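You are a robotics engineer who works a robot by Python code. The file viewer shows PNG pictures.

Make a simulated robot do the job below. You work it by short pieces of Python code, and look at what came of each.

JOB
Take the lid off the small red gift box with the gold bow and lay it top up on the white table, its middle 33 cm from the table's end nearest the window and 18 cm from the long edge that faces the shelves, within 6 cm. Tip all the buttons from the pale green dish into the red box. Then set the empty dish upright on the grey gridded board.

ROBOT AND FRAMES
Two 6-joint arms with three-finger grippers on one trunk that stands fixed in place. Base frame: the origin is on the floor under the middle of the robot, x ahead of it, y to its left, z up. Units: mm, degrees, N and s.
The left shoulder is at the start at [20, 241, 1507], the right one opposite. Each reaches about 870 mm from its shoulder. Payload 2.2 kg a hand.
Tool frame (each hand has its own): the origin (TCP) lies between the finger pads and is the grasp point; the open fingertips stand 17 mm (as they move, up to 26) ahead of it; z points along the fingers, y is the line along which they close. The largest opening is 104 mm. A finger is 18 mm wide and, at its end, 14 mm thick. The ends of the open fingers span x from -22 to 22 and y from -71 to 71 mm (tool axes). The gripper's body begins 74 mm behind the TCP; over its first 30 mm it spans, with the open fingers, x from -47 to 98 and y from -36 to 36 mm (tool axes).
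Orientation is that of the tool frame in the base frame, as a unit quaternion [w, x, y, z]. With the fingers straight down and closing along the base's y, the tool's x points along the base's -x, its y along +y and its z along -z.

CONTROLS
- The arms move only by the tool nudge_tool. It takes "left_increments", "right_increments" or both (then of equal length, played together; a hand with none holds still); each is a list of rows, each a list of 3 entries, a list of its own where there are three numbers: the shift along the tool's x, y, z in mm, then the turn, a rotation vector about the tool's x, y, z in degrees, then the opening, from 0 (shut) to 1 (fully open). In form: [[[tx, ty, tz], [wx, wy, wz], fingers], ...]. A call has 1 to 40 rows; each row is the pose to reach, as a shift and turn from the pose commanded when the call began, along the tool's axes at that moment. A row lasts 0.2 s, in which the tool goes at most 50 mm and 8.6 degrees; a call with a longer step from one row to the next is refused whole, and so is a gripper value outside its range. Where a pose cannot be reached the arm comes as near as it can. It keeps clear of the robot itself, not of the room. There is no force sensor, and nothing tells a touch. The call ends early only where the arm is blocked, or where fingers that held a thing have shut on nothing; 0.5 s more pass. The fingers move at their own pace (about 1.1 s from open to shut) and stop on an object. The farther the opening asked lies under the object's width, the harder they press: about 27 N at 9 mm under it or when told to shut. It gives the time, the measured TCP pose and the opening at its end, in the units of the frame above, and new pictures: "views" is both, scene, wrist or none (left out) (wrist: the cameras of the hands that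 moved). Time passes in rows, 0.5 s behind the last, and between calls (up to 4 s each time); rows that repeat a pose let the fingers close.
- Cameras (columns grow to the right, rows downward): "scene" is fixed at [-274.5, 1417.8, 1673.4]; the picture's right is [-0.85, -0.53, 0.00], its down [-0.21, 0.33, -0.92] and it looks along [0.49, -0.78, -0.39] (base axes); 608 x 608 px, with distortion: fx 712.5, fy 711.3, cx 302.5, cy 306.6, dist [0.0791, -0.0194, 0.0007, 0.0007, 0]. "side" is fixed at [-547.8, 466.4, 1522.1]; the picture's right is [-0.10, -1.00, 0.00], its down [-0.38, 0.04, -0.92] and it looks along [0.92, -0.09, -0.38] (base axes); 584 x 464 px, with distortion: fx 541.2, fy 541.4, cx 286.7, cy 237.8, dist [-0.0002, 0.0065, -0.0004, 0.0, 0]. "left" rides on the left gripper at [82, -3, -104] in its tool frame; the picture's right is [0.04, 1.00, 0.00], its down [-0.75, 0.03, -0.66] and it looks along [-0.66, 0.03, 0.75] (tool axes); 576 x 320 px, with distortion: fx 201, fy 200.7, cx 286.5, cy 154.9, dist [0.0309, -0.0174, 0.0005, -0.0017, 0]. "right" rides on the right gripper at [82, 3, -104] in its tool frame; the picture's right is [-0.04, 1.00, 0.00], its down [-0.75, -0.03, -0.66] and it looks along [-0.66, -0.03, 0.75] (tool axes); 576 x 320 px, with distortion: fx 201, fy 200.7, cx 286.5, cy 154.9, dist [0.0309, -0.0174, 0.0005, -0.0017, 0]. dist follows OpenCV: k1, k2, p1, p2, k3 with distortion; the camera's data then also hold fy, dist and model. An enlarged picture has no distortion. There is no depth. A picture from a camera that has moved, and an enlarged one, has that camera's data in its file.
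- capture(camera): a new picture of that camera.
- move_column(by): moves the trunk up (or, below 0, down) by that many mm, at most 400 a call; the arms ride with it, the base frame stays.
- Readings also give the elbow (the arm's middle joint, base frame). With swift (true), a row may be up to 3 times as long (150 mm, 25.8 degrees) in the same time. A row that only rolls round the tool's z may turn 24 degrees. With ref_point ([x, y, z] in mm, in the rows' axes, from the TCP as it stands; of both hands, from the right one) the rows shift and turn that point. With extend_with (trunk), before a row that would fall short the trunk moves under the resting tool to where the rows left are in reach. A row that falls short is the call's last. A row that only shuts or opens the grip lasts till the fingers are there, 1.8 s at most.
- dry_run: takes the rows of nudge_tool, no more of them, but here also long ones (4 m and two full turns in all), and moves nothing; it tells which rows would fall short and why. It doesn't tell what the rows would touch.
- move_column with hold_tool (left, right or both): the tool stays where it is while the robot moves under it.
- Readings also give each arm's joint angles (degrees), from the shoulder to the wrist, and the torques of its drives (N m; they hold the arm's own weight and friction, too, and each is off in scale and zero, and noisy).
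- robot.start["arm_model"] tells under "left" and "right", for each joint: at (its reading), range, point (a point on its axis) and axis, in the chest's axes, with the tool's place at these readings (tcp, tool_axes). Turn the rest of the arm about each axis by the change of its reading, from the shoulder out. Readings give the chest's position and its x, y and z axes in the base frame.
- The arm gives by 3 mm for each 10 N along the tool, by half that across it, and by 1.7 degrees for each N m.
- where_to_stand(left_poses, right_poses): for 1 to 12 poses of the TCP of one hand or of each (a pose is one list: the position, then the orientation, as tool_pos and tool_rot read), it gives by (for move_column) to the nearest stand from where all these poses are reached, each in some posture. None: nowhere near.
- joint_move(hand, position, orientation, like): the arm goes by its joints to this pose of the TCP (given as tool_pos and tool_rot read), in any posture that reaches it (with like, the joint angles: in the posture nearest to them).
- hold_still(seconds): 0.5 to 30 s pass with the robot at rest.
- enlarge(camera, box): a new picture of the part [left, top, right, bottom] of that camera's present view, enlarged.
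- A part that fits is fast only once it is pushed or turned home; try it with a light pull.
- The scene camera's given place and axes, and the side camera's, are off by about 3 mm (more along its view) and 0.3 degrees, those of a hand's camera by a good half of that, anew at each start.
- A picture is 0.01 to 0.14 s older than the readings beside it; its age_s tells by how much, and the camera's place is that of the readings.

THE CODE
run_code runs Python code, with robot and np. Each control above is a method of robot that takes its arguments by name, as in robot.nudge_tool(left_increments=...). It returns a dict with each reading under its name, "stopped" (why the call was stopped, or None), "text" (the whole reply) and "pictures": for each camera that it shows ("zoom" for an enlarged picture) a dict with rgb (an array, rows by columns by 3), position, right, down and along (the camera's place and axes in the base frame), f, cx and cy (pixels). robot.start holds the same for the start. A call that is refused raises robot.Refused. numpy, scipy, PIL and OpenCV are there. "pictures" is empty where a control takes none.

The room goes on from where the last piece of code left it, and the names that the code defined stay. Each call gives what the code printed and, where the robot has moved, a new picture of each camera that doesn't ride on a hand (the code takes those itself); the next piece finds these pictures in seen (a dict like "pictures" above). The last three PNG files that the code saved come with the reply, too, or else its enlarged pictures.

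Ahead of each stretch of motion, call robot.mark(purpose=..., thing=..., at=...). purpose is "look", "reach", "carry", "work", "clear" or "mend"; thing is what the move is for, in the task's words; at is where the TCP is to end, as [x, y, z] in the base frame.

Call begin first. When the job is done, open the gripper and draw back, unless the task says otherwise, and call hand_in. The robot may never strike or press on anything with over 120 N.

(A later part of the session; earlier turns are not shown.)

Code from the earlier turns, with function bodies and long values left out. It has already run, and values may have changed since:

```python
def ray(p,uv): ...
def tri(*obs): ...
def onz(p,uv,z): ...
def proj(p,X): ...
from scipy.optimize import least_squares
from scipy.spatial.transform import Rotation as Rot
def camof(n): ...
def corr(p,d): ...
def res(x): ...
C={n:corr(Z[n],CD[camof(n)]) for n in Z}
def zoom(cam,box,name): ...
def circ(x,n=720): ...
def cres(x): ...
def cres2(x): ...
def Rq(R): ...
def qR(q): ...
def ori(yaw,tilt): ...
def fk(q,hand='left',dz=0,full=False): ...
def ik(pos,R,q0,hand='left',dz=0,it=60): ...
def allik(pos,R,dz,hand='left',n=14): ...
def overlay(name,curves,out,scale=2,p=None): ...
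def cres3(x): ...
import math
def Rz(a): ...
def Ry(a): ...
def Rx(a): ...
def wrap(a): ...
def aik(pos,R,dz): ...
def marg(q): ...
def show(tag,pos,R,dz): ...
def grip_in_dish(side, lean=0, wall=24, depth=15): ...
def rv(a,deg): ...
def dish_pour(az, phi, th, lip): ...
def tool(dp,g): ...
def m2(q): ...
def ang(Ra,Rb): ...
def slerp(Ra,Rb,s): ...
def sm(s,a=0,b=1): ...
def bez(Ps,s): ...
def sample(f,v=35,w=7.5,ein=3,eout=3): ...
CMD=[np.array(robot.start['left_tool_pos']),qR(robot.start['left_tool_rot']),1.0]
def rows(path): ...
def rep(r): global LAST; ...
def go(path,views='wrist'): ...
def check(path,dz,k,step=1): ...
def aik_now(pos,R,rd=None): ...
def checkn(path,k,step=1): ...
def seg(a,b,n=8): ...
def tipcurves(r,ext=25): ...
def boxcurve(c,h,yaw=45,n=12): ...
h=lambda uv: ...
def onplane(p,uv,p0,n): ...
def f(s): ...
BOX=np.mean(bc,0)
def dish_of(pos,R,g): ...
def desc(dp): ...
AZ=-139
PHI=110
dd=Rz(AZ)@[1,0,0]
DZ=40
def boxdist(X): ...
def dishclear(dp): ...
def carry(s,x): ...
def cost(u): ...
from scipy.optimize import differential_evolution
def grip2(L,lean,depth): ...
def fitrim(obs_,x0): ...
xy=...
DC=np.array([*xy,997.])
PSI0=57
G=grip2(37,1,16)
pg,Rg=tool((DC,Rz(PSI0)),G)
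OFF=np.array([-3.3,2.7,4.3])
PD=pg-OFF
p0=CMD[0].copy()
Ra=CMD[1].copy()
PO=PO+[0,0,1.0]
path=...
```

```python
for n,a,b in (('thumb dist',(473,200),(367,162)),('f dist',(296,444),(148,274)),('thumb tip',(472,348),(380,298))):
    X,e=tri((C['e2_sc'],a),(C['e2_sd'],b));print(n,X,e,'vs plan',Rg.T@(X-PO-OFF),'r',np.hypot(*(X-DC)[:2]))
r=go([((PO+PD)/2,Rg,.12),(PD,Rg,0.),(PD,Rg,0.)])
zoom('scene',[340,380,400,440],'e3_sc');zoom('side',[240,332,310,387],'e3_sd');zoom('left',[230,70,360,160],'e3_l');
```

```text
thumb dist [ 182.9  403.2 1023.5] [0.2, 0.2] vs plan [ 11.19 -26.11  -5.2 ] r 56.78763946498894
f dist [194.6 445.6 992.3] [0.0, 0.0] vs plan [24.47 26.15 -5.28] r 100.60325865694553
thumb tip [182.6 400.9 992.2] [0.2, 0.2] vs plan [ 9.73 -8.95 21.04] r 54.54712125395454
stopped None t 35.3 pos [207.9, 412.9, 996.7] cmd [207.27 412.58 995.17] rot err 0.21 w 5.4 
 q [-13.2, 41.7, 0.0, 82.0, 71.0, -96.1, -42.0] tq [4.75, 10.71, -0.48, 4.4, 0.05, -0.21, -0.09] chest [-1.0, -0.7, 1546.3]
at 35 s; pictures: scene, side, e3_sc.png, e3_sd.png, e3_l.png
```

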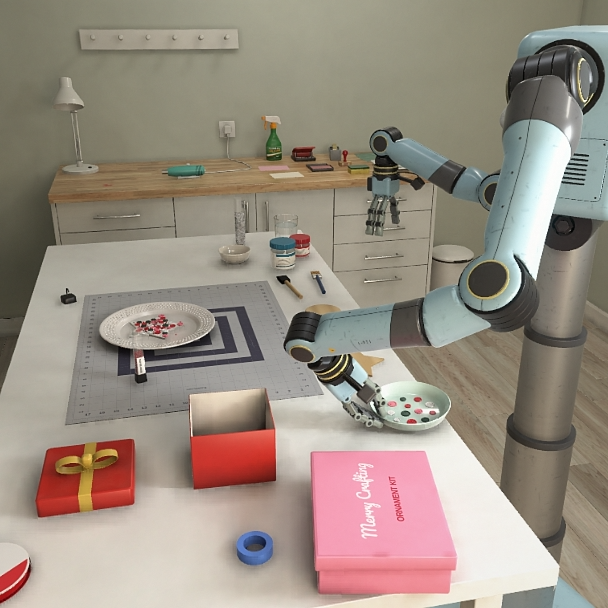

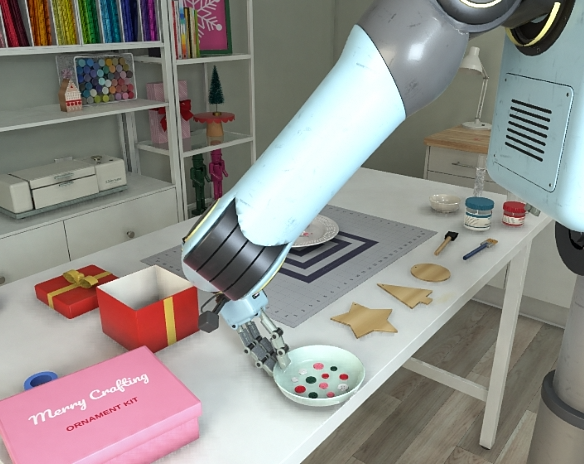

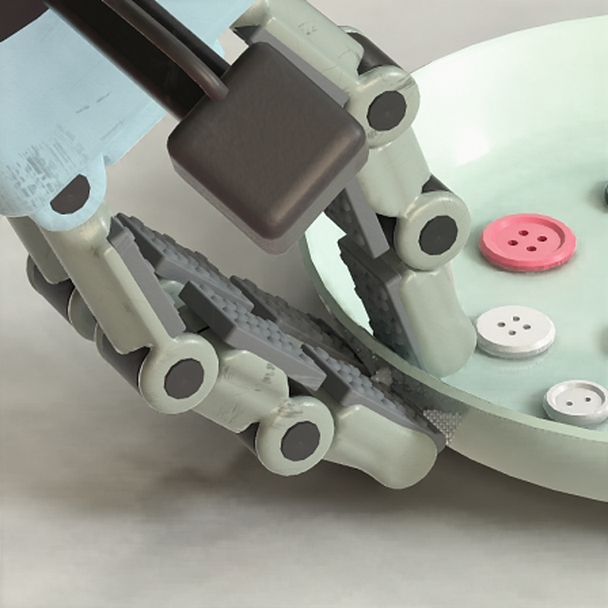

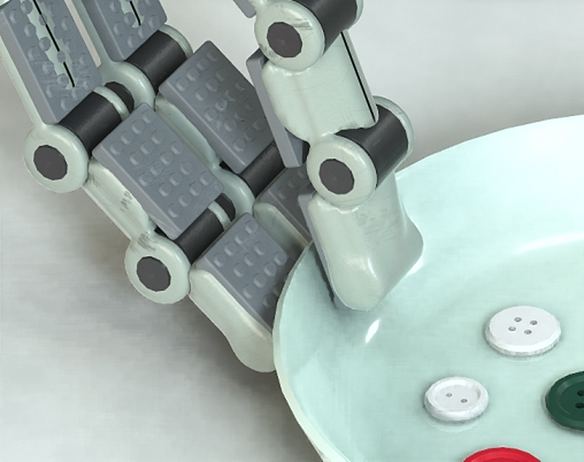

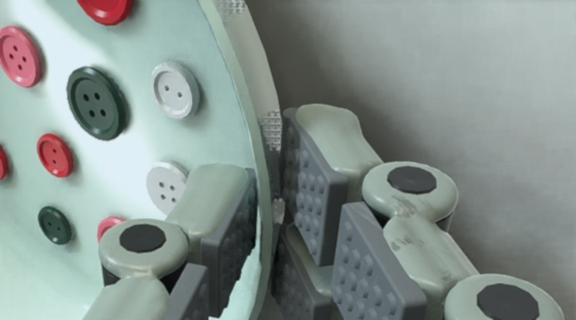

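```python
p0=CMD[0].copy();P1=p0+[7,3,16]
path=sample(lambda s:(bez([p0,p0+[0,0,9],P1],s),Rg,0.),v=7,ein=2,eout=2)
robot.mark(purpose='carry',thing='pale green dish',at=P1.round().tolist())
r=go(path)
zoom('scene',[335,340,465,470],'e4_sc');zoom('side',[240,310,375,417],'e4_sd');zoom('left',[230,70,360,160],'e4_l');
```

```text
stopped None t 36.8 pos [215.0, 415.8, 1012.1] cmd [ 214.27  415.58 1011.17] rot err 0.38 w 5.4 
 q [-13.4, 43.7, 0.0, 84.3, 73.0, -96.6, -40.0] tq [4.9, 12.18, -0.57, 5.93, 1.0, -0.77, -0.01] chest [0.6, -0.2, 1546.4]
at 37 s; pictures: scene, side, e4_sc.png, e4_sd.png, e4_l.png
```

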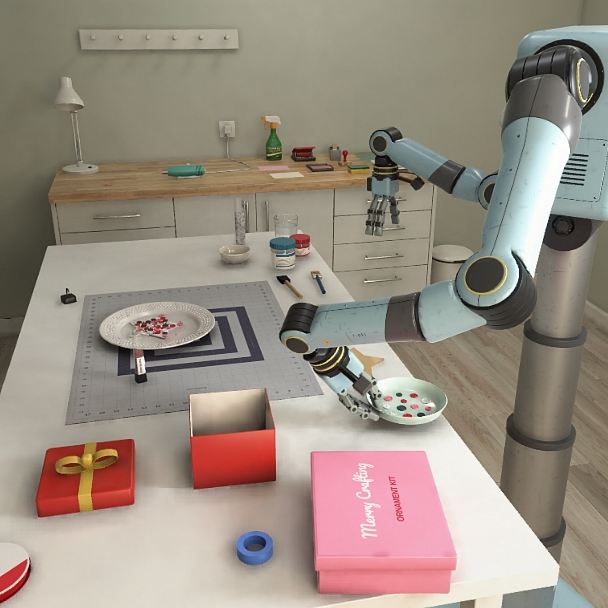

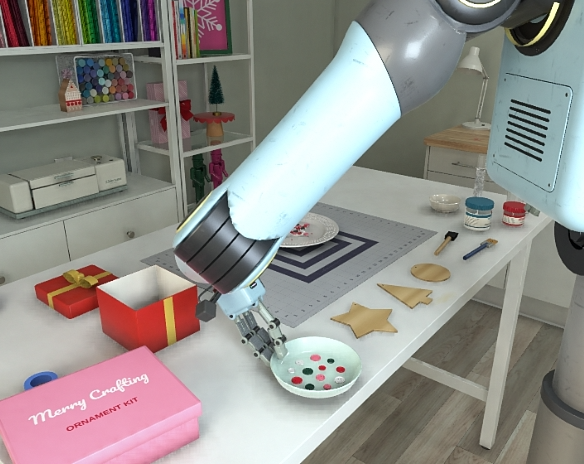

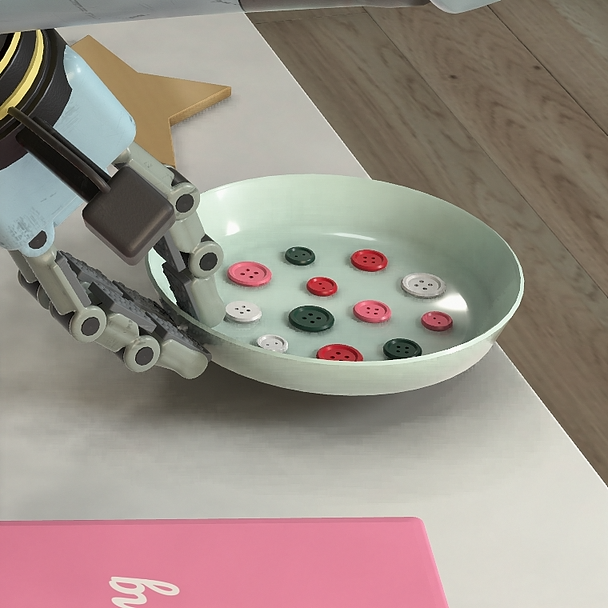

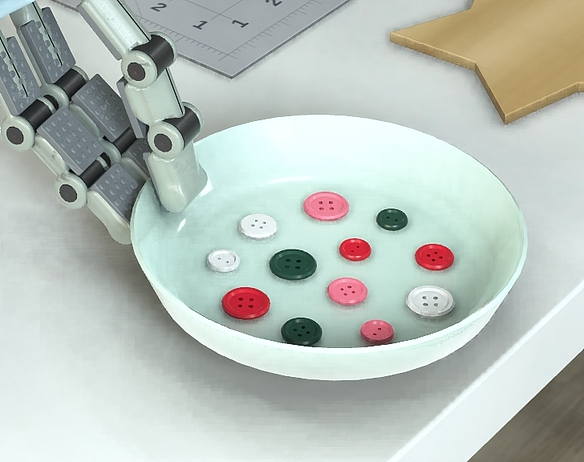

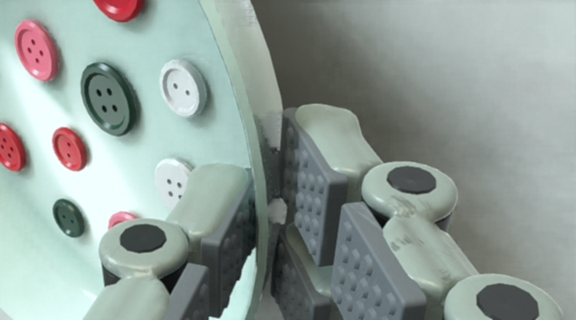

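```python
def fitdish(obs_,c0,Rd0):
    def pose(x):return c0+x[:3],Rd0@Rot.from_rotvec(np.radians([x[3],x[4],0])).as_matrix()
    def f(x):
        c,Rd=pose(x);X=c+circ([0,0,0,73],1441)@Rd.T;r=[]
        for p,pts in obs_:
            U=proj(p,X);sc=np.linalg.norm(c-p['position'])/p['f']
            for uv in pts:
                i=min(np.argmin(((U-uv)**2).sum(1)),len(U)-2);t=U[i+1]-U[i];t/=np.linalg.norm(t);e=uv-U[i]
                r.append((t[0]*e[1]-t[1]*e[0])*sc)
        return r
    s=least_squares(f,np.zeros(5));print('fit',s.x,np.abs(s.fun).max());return pose(s.x)
dp0=dish_of(CMD[0]+OFF,CMD[1],G)
dp=fitdish([(C['e4_sc'],[(310,174),(230,183),(420,190),(490,224),(524,280),(500,325),(430,358),(350,366),(270,356),(210,332),(146,258)]),(C['e4_sd'],[(130,222),(220,131),(320,114),(420,130),(495,177),(527,240),(500,297),(430,338),(340,351),(240,335),(165,290)])],*dp0)
print(desc(dp))
G=(dp[1].T@(CMD[0]+OFF-dp[0]),dp[1].T@CMD[1]);print(G)
cA=dp[0].copy();RA=dp[1].copy()
def carry(s,x):
    th0=x[10];cB,RB=dish_pour(AZ,PHI,th0,BOX+x[11]*dd+[0,0,40])
    c=bez([cA,cA+[x[0],x[1],x[8]],cB+[x[2],x[3],x[4]],cB],s)
    psi=PSI0+(AZ+PHI-PSI0)*sm(s,x[5],x[6]);th=th0*sm(s,0,x[7])
    az=AZ+x[9]*(1-sm(s,.6,1))
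    return c,rv(Rz(az)@[0,1,0],th)@Rz(psi)@slerp(Rz(-PSI0)@RA,np.eye(3),sm(s,0,.2))
AZ=-139;PHI=108;dd=Rz(AZ)@[1,0,0]
lo=np.array([50,0,-120,-260,-40,0,.6,.35,15,-40,10,-10]);hi=np.array([260,140,90,-60,25,.3,1,1,70,0,22,25])
def cost(u):
    x=lo+(hi-lo)*np.clip(u,0,1)
    ms=[];cl=[];qs=[];cs=[]
    for s in np.linspace(0,1,21):
        dp=carry(s,x);q=aik(*tool(dp,G),DZ+4).get((0,0))
        if q is None:return 1e3
        ms.append(min(m2(q),(q[3]-20)/2));cl.append(dishclear(dp));qs.append(q);cs.append(dp[0])
    return -2*min(min(ms),7)+max(0,22-min(cl))+0.02*np.abs(np.diff(qs,axis=0)).sum()+0.03*np.linalg.norm(np.diff(cs,axis=0),axis=1).sum()+.8*x[10]
s=differential_evolution(cost,[(0,1)]*12,popsize=6,maxiter=60,seed=1,polish=False)
XC=lo+(hi-lo)*s.x;print(XC,s.fun)
for s in np.linspace(0,1,11):
    dp=carry(s,XC);q=aik(*tool(dp,G),DZ+4).get((0,0));print(desc(dp),q.round(0),round(dishclear(dp)))
```

```text
fit [-1.66  0.3  -1.99  0.08  0.13] 1.5715365892430524
c[ 167.  354. 1011.] tilt 0 to 26 psi 57
(array([78.02, -1.93,  4.64]), array([[ 0.01,  0.8 , -0.6 ],
       [ 1.  , -0.  ,  0.02],
       [ 0.01, -0.6 , -0.8 ]]))
[ 220.66  115.17   74.89 -238.54   24.99    0.29    0.95    0.46   22.1
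  -25.32   16.12    7.72] 21.791692081658148
c[ 167.  354. 1011.] tilt 0 to 26 psi 57 [-14.  44.   0.  84.  73. -97. -41.] 189
c[ 229.  385. 1020.] tilt 2 to -165 psi 57 [  -1.   42.    0.   73.   68. -102.  -46.] 126
c[ 283.  409. 1034.] tilt 7 to -164 psi 57 [   8.   41.    0.   66.   65. -103.  -50.] 78
c[ 328.  430. 1051.] tilt 12 to -164 psi 58 [  15.   42.    0.   61.   62. -102.  -53.] 46
c[ 364.  449. 1069.] tilt 15 to -164 psi 51 [  25.   39.    0.   55.   53. -105.  -62.] 27
c[ 392.  470. 1087.] tilt 16 to -164 psi 36 [  39.   33.    0.   43.   34. -108.  -79.] 22
c[ 411.  495. 1104.] tilt 16 to -164 psi 17 [  49.   28.    0.   34.   15. -107.  -97.] 24
c[ 421.  525. 1118.] tilt 16 to -160 psi -4 [  49.   24.    0.   38.    1. -108. -112.] 23
c[ 422.  565. 1127.] tilt 16 to -152 psi -21 [  44.   23.    0.   47.   -9. -107. -126.] 23
c[ 414.  615. 1131.] tilt 16 to -143 psi -30 [  40.   24.    0.   50.  -14. -104. -135.] 24
c[ 396.  679. 1128.] tilt 16 to -139 psi -32 [  41.   29.    0.   43.  -13.  -97. -139.] 32
at 37 s; pictures: none, as the robot has not moved
```

```python
def T(dp,g=0.):
    p,R=tool(dp,G);return p-OFF,R,g
path3=sample(lambda s:T(carry(s,XC)),v=30,w=6,ein=4,eout=4)
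print(len(path3),path3[0][0]-CMD[0],path3[-1][0])
d=robot.dry_run(left_increments=rows(path3));print(d['text'])
if 'every row' in d['text']:
    robot.mark(purpose='carry',thing='pale green dish',at=path3[-1][0].round().tolist())
    r=go(path3)
    zoom('scene',[120,300,320,500],'p1_sc');zoom('side',[40,190,240,360],'p1_sd');zoom('left',[130,30,390,190],'p1_l');
```

```text
28 [3.27 1.7  0.34] [ 463.72  633.09 1134.1 ]
every row is in reach
stopped None t 43.1 pos [464.2, 633.2, 1134.2] cmd [ 463.72  633.09 1134.1 ] rot err 0.17 w 5.4 
 q [42.2, 29.2, 0.0, 42.3, -13.1, -96.8, -139.0] tq [18.1, 9.31, -0.31, 8.06, -1.31, -0.27, 0.02] chest [0.9, -0.1, 1546.4]
at 43 s; pictures: scene, side, p1_sc.png, p1_sd.png, p1_l.png
```

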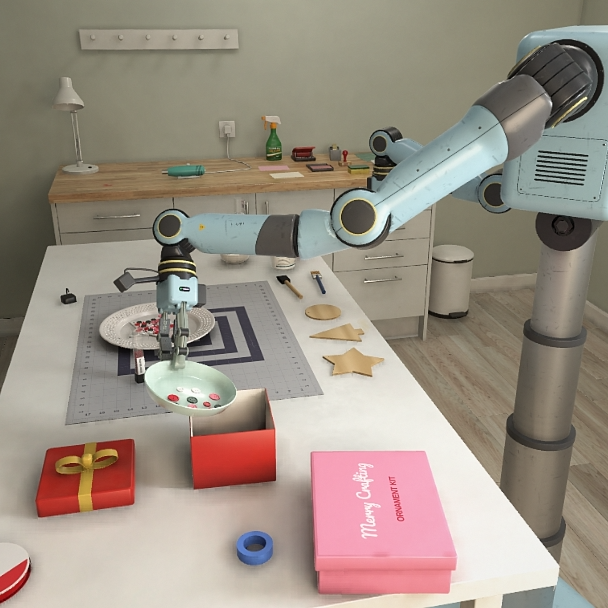

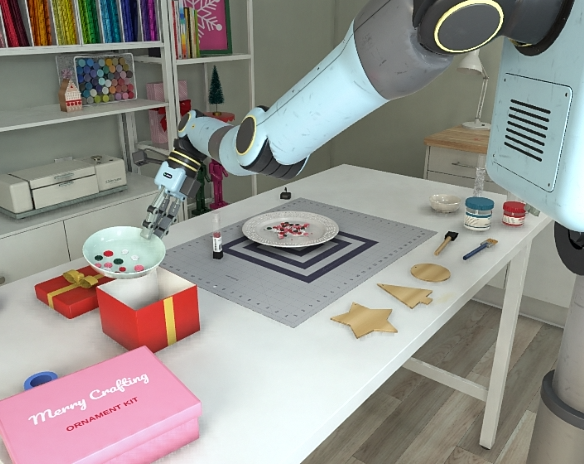

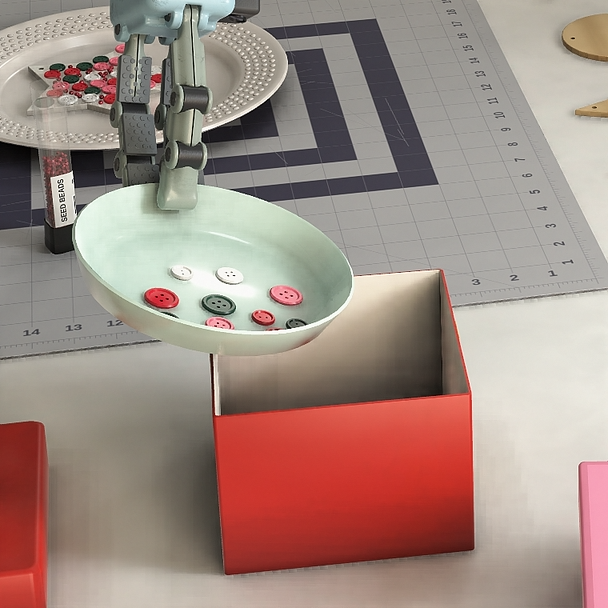

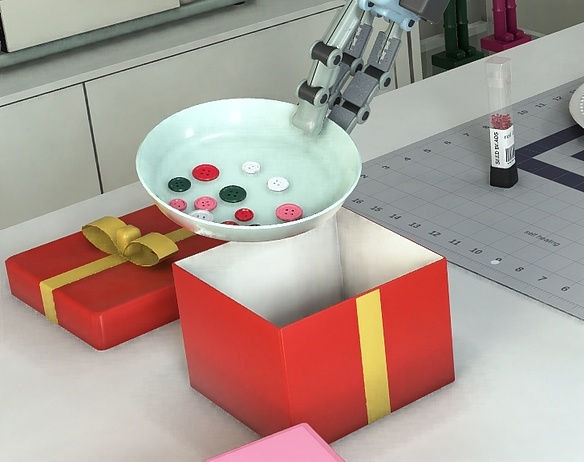

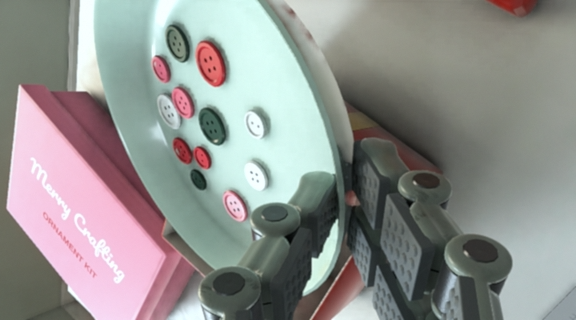

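```python
dp0=dish_of(CMD[0]+OFF,CMD[1],G)
dp=fitdish([(C['p1_sc'],[(73,230),(95,199),(140,184),(220,188),(290,213),(335,245),(353,285),(335,316),(270,335),(200,326),(130,298),(88,265)]),(C['p1_sd'],[(136,160),(160,123),(200,104),(245,98),(285,102),(350,136),(362,167),(345,201),(300,222),(250,228),(190,217),(148,191)])],*dp0)
print(desc(dp0));print(desc(dp))
for th in (40,60,75,90,100,110,120):
    print(th,end=' ')
    for phi in (108,120,130,140,150,160):
        q=aik(*tool(dish_pour(AZ,phi,th,BOX-15*dd+[0,0,max(-10,55-th)]),G),DZ+4).get((0,0))
        print(phi,None if q is None else q[[1,3,4,5]].round(0),end=' ')
    print()
```

```text
fit [-2.8  -1.54 -4.32  0.19 -0.86] 1.1012934145776316
c[ 396.  679. 1128.] tilt 16 to -139 psi -32
c[ 393.  678. 1123.] tilt 17 to -142 psi -32
40 108 [ 31.  68. -16. -92.] 120 [ 33.  63.  -9. -93.] 130 [ 36.  58.  -2. -94.] 140 [ 38.  53.   4. -94.] 150 [ 41.  49.  11. -93.] 160 [ 43.  44.  17. -92.] 
60 108 [ 29.  83. -28. -85.] 120 [ 34.  84. -16. -89.] 130 [ 38.  84.  -5. -90.] 140 [ 44.  84.   6. -90.] 150 [ 49.  84.  18. -88.] 160 [ 55.  84.  30. -83.] 
75 108 [ 26.  88. -41. -80.] 120 [ 32.  93. -28. -84.] 130 [ 38.  96. -16. -86.] 140 [ 45.  99.  -3. -85.] 150 [ 54. 101.  10. -81.] 160 [ 66. 101.  23. -72.] 
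90 108 [ 22.  88. -59. -76.] 120 [ 27.  97. -45. -79.] 130 [ 34. 102. -34. -80.] 140 [ 42. 107. -21. -81.] 150 [ 54. 110.  -9. -78.] 160 [ 70. 113.   2. -71.] 
100 108 [ 19.  86. -71. -75.] 120 [ 24.  95. -59. -75.] 130 [ 29. 102. -48. -76.] 140 [ 37. 108. -37. -77.] 150 [ 48. 113. -26. -76.] 160 [ 62. 116. -17. -73.] 
110 108 [ 16.  80. -84. -76.] 120 [ 20.  92. -73. -74.] 130 [ 24. 100. -63. -73.] 140 [ 31. 106. -53. -73.] 150 [ 39. 111. -44. -72.] 160 [ 50. 115. -37. -71.] 
120 108 [ 14.  72. -95. -79.] 120 [ 17.  85. -86. -75.] 130 [ 20.  94. -79. -72.] 140 [ 25. 101. -71. -70.] 150 [ 31. 107. -64. -68.] 160 [ 39. 111. -58. -67.]
at 43 s; pictures: none, as the robot has not moved
```

```python
OFF=OFF+np.array([-1.5,-1,-2.5])
G=(dp[1].T@(CMD[0]+OFF-dp[0]),dp[1].T@CMD[1])
lip0=dp[0]+dp[1]@Rz(-108)@[73,0,0];print((lip0-BOX)@Rz(AZ))
e0=dish_pour(AZ,108,17,BOX+10*dd+[0,0,34]);dc0=dp[0]-e0[0];dR0=dp[1]@e0[1].T
def pour(th):
    phi=108+30*sm(th,17,62)
    s_=10-24*sm(th,25,85);h_=34-43*sm(th,10,72)/1+43*sm(17,10,72)*(1-sm(th,17,72))
    c,R=dish_pour(AZ,phi,th,BOX+s_*dd+[0,0,h_]);k=1-sm(th,17,40)
    return c+k*dc0,slerp(np.eye(3),dR0,k)@R
for th in range(17,126,9):
    p,R,_=T(pour(th));print(th,round(dishclear(pour(th)),1),p.round(0),aik_now(p,R)[(0,0)].round(0))
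ths=[17.7,19.2,21.2,23.4,25.7,28.1,30.7,33.5,36.5,39.8,43.2,46.6,50,53,55.5,57.2,58]
path4=[T(pour(t)) for t in ths]
d=robot.dry_run(left_increments=rows(path4+[T(pour(t)) for t in range(62,123,5)]));print(d['text'])
if 'every row' in d['text'] and min(dishclear(pour(t)) for t in ths)>8:
    robot.mark(purpose='work',thing='buttons from the pale green dish into the red box',at=T(pour(110))[0].round().tolist())
    r=go(path4)
    zoom('scene',[140,310,320,490],'p2_sc');zoom('side',[60,190,240,350],'p2_sd');zoom('left',[130,20,390,190],'p2_l');
```

```text
[10.68 -0.67 35.13]
17 27.7 [ 464.  633. 1134.] [  42.   29.    0.   42.  -13.  -97. -139.]
26 28.9 [ 461.  632. 1144.] [  35.   31.    0.   55.  -11.  -98. -131.]
35 26.2 [ 459.  636. 1153.] [  31.   32.    0.   62.   -9.  -98. -120.]
44 22.5 [ 455.  641. 1163.] [  26.   36.    0.   70.   -3.  -97. -107.]
53 19.5 [ 447.  643. 1172.] [ 20.  40.   0.  79.   2. -95. -94.]
62 17.0 [ 437.  638. 1178.] [ 12.  43.   0.  88.   3. -92. -83.]
71 15.8 [ 426.  628. 1183.] [  4.  44.   0.  96.  -2. -88. -74.]
80 16.2 [ 413.  617. 1187.] [ -2.  43.   0. 102. -10. -86. -66.]
89 16.4 [ 397.  604. 1188.] [ -8.  41.   0. 106. -21. -83. -58.]
98 16.3 [ 382.  590. 1186.] [-13.  37.   0. 108. -34. -79. -51.]
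107 15.9 [ 367.  577. 1181.] [-16.  31.   0. 107. -49. -75. -43.]
116 15.0 [ 353.  565. 1173.] [-18.  26.   0. 104. -64. -72. -32.]
125 13.5 [ 339.  553. 1162.] [-18.  21.   0.  98. -79. -70. -19.]
every row is in reach
stopped None t 46.8 pos [441.8, 641.7, 1178.9] cmd [ 441.32  641.07 1176.11] rot err 0.16 w 5.4 
 q [15.4, 41.9, 0.0, 84.0, 3.9, -93.4, -87.9] tq [13.24, 13.76, -0.34, 7.48, -1.27, 0.26, -0.04] chest [0.9, -0.1, 1546.4]
at 47 s; pictures: scene, side, p2_sc.png, p2_sd.png, p2_l.png
```

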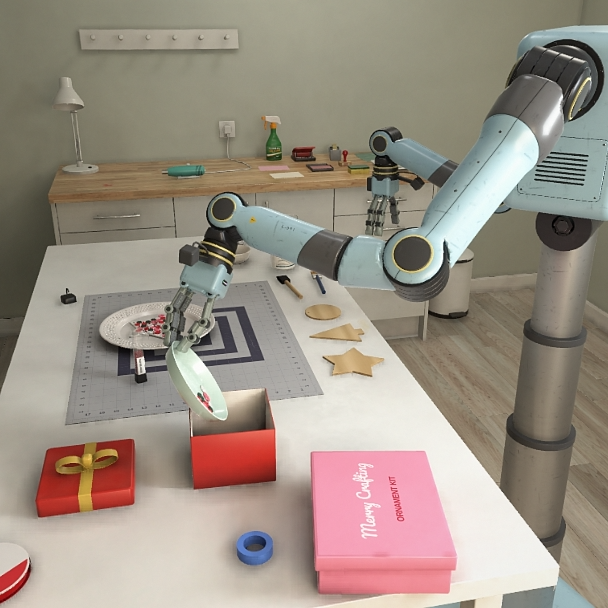

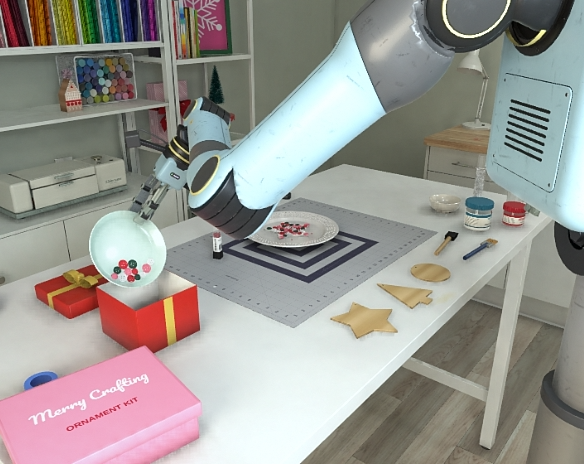

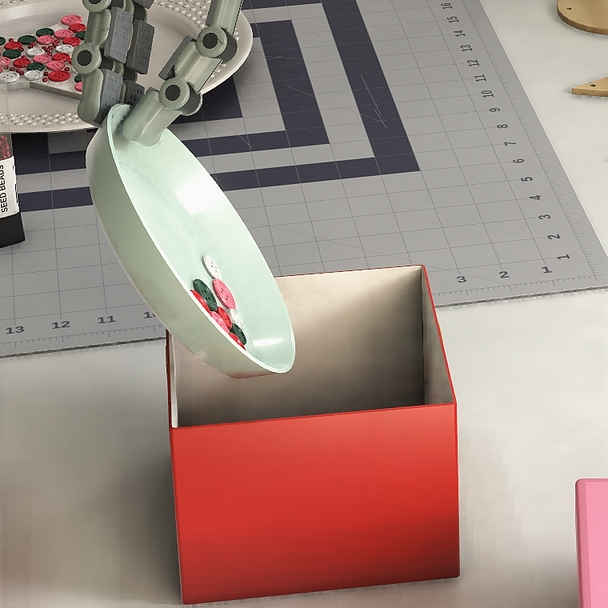

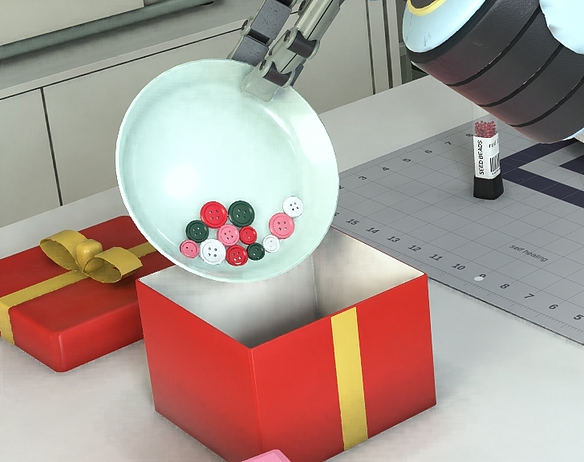

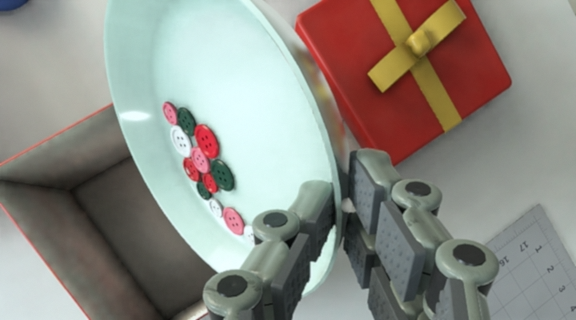

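```python
dp0=dish_of(CMD[0]+OFF,CMD[1],G)
dp=fitdish([(C['p2_sc'],[(107,122),(120,180),(160,255),(205,315),(250,360),(280,373),(296,350),(280,290),(240,220),(195,158)]),(C['p2_sd'],[(115,160),(135,98),(175,66),(215,59),(310,105),(339,180),(322,240),(285,273),(240,282),(180,265),(135,220)])],*dp0)
print(desc(dp0));print(desc(dp));print('lip',(dp[0]+dp[1]@Rz(-138)@[73,0,0]-BOX)@Rz(AZ))
if np.linalg.norm(dp[0]-dp0[0])<7:
    ths=[59,61]+list(np.arange(63.5,107,2.4))+[108,109.4,110]
    r=go([T(pour(t)) for t in ths])
    zoom('scene',[160,310,340,490],'p3_sc');zoom('side',[60,190,240,350],'p3_sd');zoom('left',[100,0,390,200],'p3_l');
```

```text
fit [ 1.94  1.6   2.02 -1.01  0.74] 1.1866553535311812
c[ 381.  666. 1126.] tilt 58 to -139 psi -19
c[ 383.  668. 1128.] tilt 57 to -139 psi -18
lip [-5.01 -0.79 -0.31]
stopped None t 52.0 pos [361.9, 573.3, 1179.2] cmd [ 361.94  572.96 1178.65] rot err 0.27 w 5.4 
 q [-17.0, 29.7, 0.0, 106.6, -53.3, -74.0, -39.5] tq [6.24, 9.07, -0.64, 8.82, -2.12, -0.01, -0.1] chest [0.7, -0.1, 1546.3]
at 52 s; pictures: scene, side, p3_sc.png, p3_sd.png, p3_l.png
```

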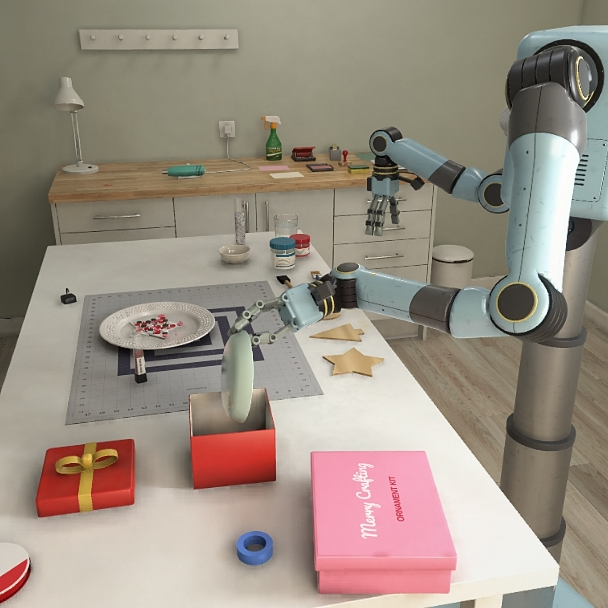

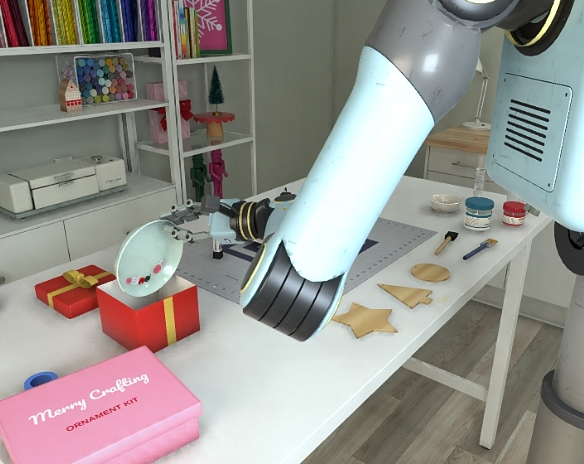

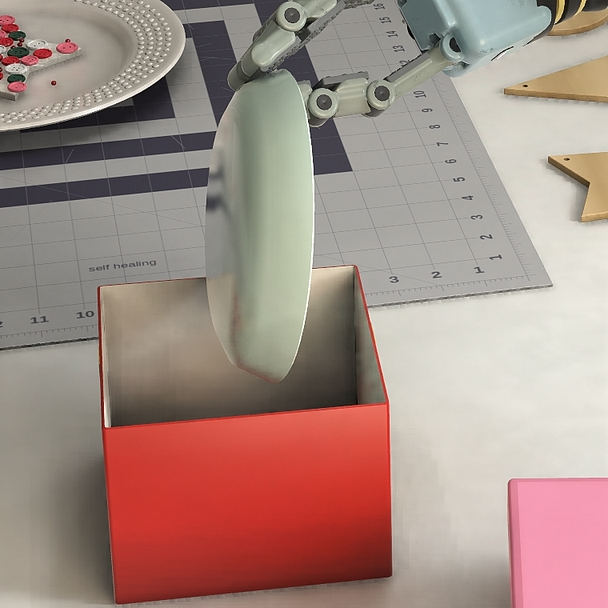

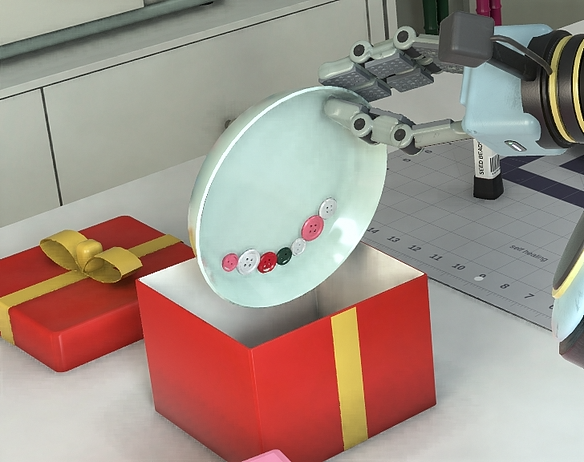

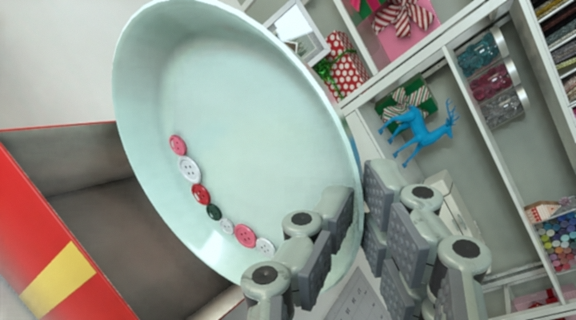

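```python
zoom('side',[105,240,185,303],'p4_sd');zoom('left',[150,70,260,175],'p4_l')
dp0=dish_of(CMD[0]+OFF,CMD[1],G)
overlay('p3_sd',[(dp0[0]+circ([0,0,0,73],90)@dp0[1].T,(255,0,0))],'o1.png')
for th in range(110,171,10):
    p,R,_=T(pour(th));q=aik_now(p,R).get((0,0));print(th,round(dishclear(pour(th)),1),p.round(0),'wrist',(p-212*R[:,2]).round(0),'cam',(p+R@[95,0,-118]).round(0),None if q is None else q.round(0))
```

```text
110 15.8 [ 362.  573. 1179.] wrist [ 277.  381. 1210.] cam [ 252.  504. 1256.] [-17.  30.   0. 106. -54. -74. -39.]
120 14.4 [ 347.  560. 1168.] wrist [ 260.  366. 1166.] cam [ 227.  483. 1222.] [-18.  24.   0. 101. -71. -71. -27.]
130 12.6 [ 333.  548. 1154.] wrist [ 248.  356. 1119.] cam [ 208.  466. 1183.] [-18.  19.   0.  93. -87. -71. -12.]
140 10.3 [ 321.  537. 1138.] wrist [ 243.  352. 1070.] cam [ 194.  454. 1141.] [ -15.   15.    0.   82. -101.  -76.    4.]
150 7.0 [ 312.  529. 1118.] wrist [ 245.  353. 1020.] cam [ 186.  447. 1095.] [ -10.   13.    0.   67. -112.  -85.   18.]
160 2.6 [ 305.  523. 1097.] wrist [253. 360. 972.] cam [ 184.  445. 1049.] [  -0.   12.    0.   46. -118.  -97.   34.]
170 0.2 [ 301.  520. 1075.] wrist [267. 373. 926.] cam [ 188.  449. 1002.] None
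at 52 s; pictures: p4_sd.png, p4_l.png, o1.png
```

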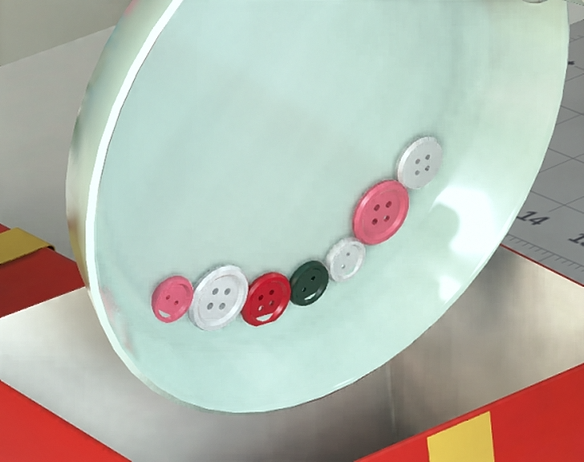

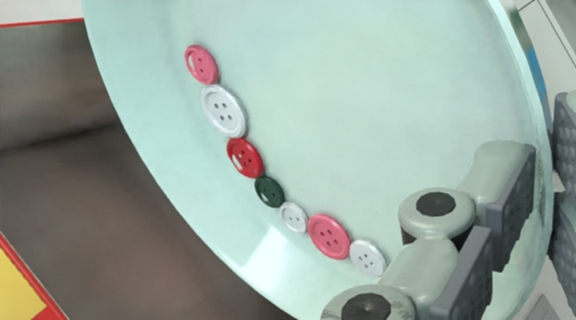

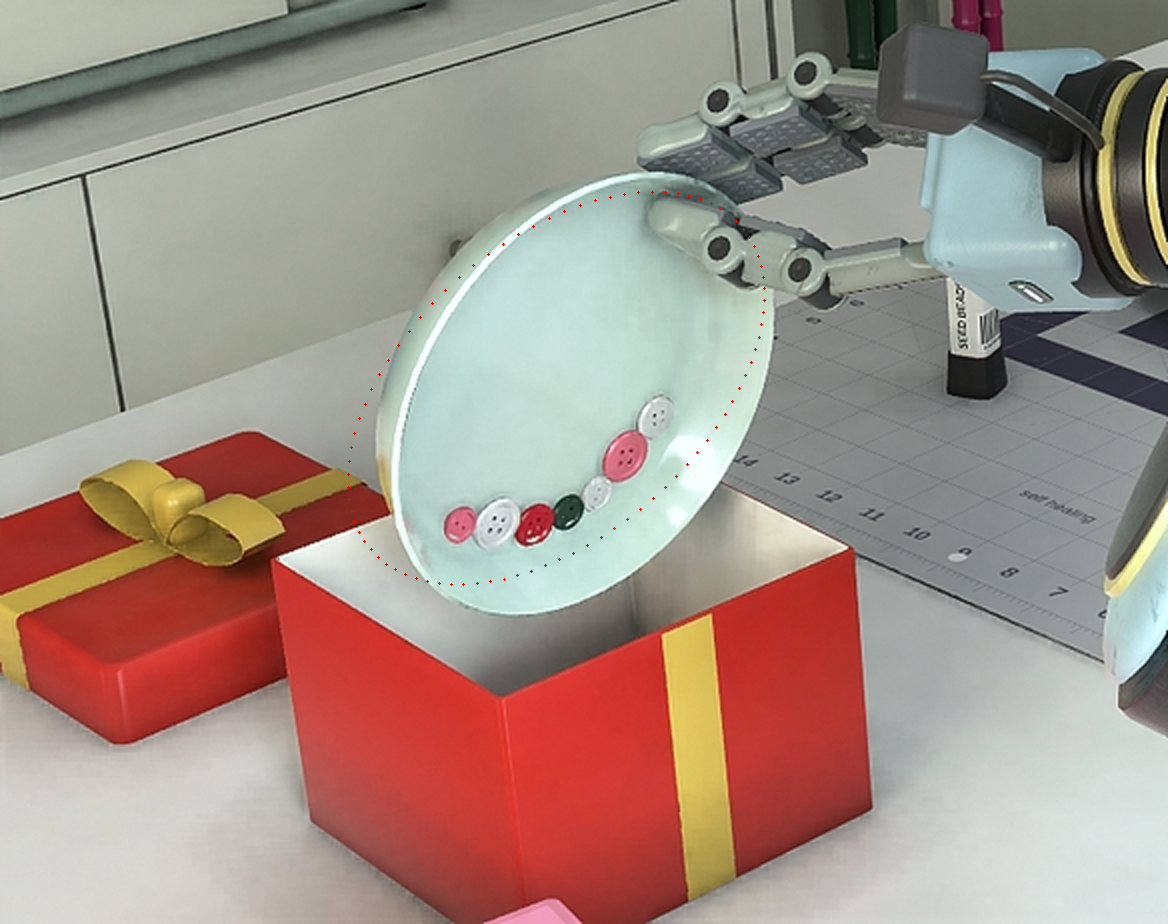

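```python
dp=fitdish([(C['p3_sc'],[(300,90),(310,130),(314,200),(311,280),(300,345),(283,379)]),(C['p3_sd'],[(196,235),(205,185),(235,135),(275,100),(320,86),(387,160),(372,215),(340,263),(300,296),(255,307),(215,290)])],*dp0)
print(desc(dp0));print(desc(dp))
def lipof(dp):
    X=dp[0]+circ([0,0,0,73],360)@dp[1].T;return (X[np.argmin(X[:,2])]-BOX)@Rz(AZ)
print('lip',lipof(dp))
G2=(dp[1].T@(CMD[0]+OFF-dp[0]),dp[1].T@CMD[1])
for g_ in (G,G2):
    t=g_[0]+21.4*g_[1][:,2];print('tip in dish',t,np.hypot(*t[:2]),g_[1][:,2])
zoom('left',[240,70,340,150],'p5_l');zoom('side',[145,190,215,246],'p5_sd');zoom('scene',[215,295,285,365],'p5_sc');
```

```text
fit [-5.66 -9.27  0.91 -2.89 12.4 ] 0.8115511997299302
c[ 341.  631. 1127.] tilt 110 to -139 psi -70
c[ 335.  622. 1128.] tilt 99 to -133 psi -53
lip [ 10.26   2.28 -11.64]
tip in dish [ 65.98  -0.05 -12.09] 65.98145640781203 [-0.61  0.01 -0.79]
tip in dish [63.73  0.19 -8.02] 63.72853163478958 [-0.43  0.06 -0.9 ]
at 52 s; pictures: p5_l.png, p5_sd.png, p5_sc.png
```

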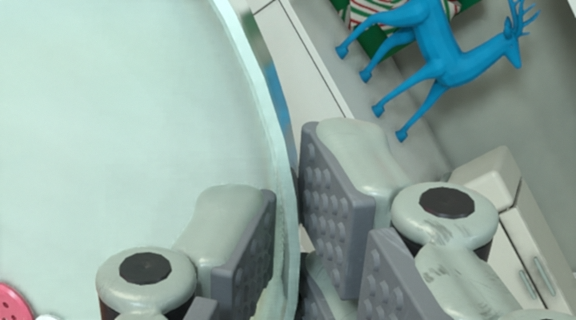

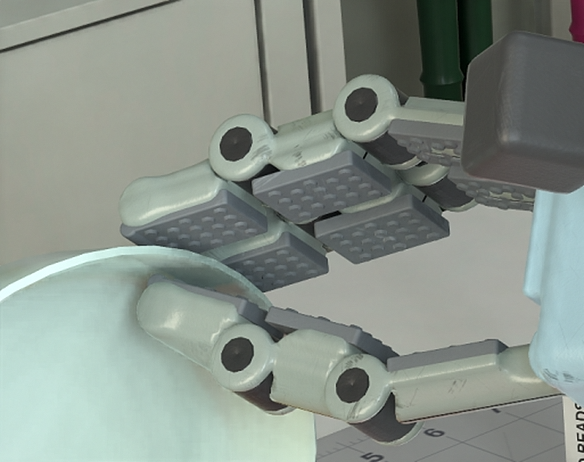

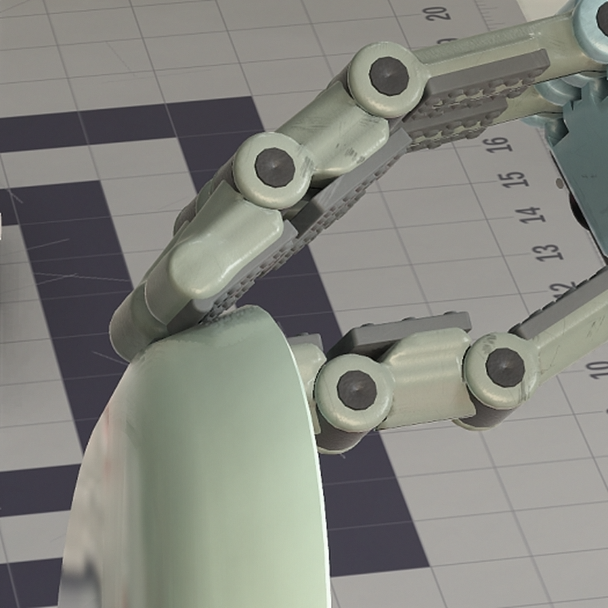

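```python
offs=[]
for n,a,b,nom in (('thumb dist',(357,389),(237,355),[10.7,-21.5,-4]),('thumb mid',(505,368),(351,385),[10.7,-29,-32.7]),('f dist',(275,167),(236,145),[23.4,21.5,-4]),('f mid',(388,76),(359,104),[23.4,29,-32.7])):
    X,e=tri((C['p5_sc'],a),(C['p5_sd'],b));o=X-CMD[0]-CMD[1]@nom;print(n,e,o);offs.append(o)
OFF=np.mean(offs,0)
G2=(dp[1].T@(CMD[0]+OFF-dp[0]),dp[1].T@CMD[1])
for v in ([0,0,21.4],[9,-2.7,21.4],[-9,-2.7,21.4],[3,2.7,21.4],[-3,2.7,21.4]):
    t=G2[0]+G2[1]@v;print(v,t,np.hypot(*t[:2]))
```

```text
thumb dist [0.2, 0.2] [-2.86  3.26  4.02]
thumb mid [0.1, 0.1] [-2.92  3.45  4.17]
f dist [0.3, 0.3] [-3.07  3.48  3.41]
f mid [0.3, 0.3] [-3.11  3.9   3.76]
[0, 0, 21.4] [ 65.02   1.18 -10.87] 65.03447939466622
[9, -2.7, 21.4] [62.61 10.1  -9.17] 63.41988364473221
[-9, -2.7, 21.4] [ 62.56  -7.87 -10.27] 63.049041526445556
[3, 2.7, 21.4] [ 67.47   4.24 -11.84] 67.6060694566851
[-3, 2.7, 21.4] [ 67.46  -1.75 -12.21] 67.47778917314685
at 52 s; pictures: none, as the robot has not moved
```

```python
for n,a,b in (('thumb dist',(436,236),(336,176)),('f dist',(301,441),(152,274))):print(tri((C['e3_sc'],a),(C['e3_sd'],b)))
p0=CMD[0].copy();Ra=CMD[1].copy();piv=dp[0]-OFF;ax=Rz(AZ)@[0,1,0]
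def f(s):
    Q=rv(ax,17*s);return piv+Q@(p0-piv)-8*s*dd+[0,0,-4*s],Q@Ra,0.
path=sample(f,v=20,w=3,ein=2,eout=2)
print([(round(dishclear(dish_of(p+OFF,R,G2))),lipof(dish_of(p+OFF,R,G2)).round()) for p,R,g in path],aik_now(*path[-1][:2])[(0,0)])
r=go(path)
zoom('scene',[160,310,340,490],'p6_sc');zoom('side',[60,190,240,350],'p6_sd');zoom('left',[100,0,390,200],'p6_l');
```

```text
(array([ 187.1,  408.9, 1017.8]), [0.1, 0.1])
(array([194. , 444.8, 992.7]), [0.0, 0.0])
[(13, array([  9.,   2., -12.])), (13, array([  5.,   2., -12.])), (13, array([  1.,   1., -12.])), (13, array([ -4.,   1., -11.])), (14, array([ -9.,   1., -11.])), (14, array([-13.,  -0., -10.])), (14, array([-17.,  -0., -10.])), (14, array([-18.,  -0.,  -9.]))] [-15.44  22.76   0.    94.41 -79.46 -69.82 -17.81]
stopped None t 54.1 pos [356.0, 569.0, 1168.8] cmd [ 356.34  568.09 1168.86] rot err 0.3 w 5.4 
 q [-15.5, 22.8, 0.0, 94.5, -79.5, -69.7, -17.6] tq [6.37, 7.65, -0.41, 8.52, -2.04, -0.43, -0.05] chest [0.6, -0.1, 1546.3]
at 54 s; pictures: scene, side, p6_sc.png, p6_sd.png, p6_l.png
```

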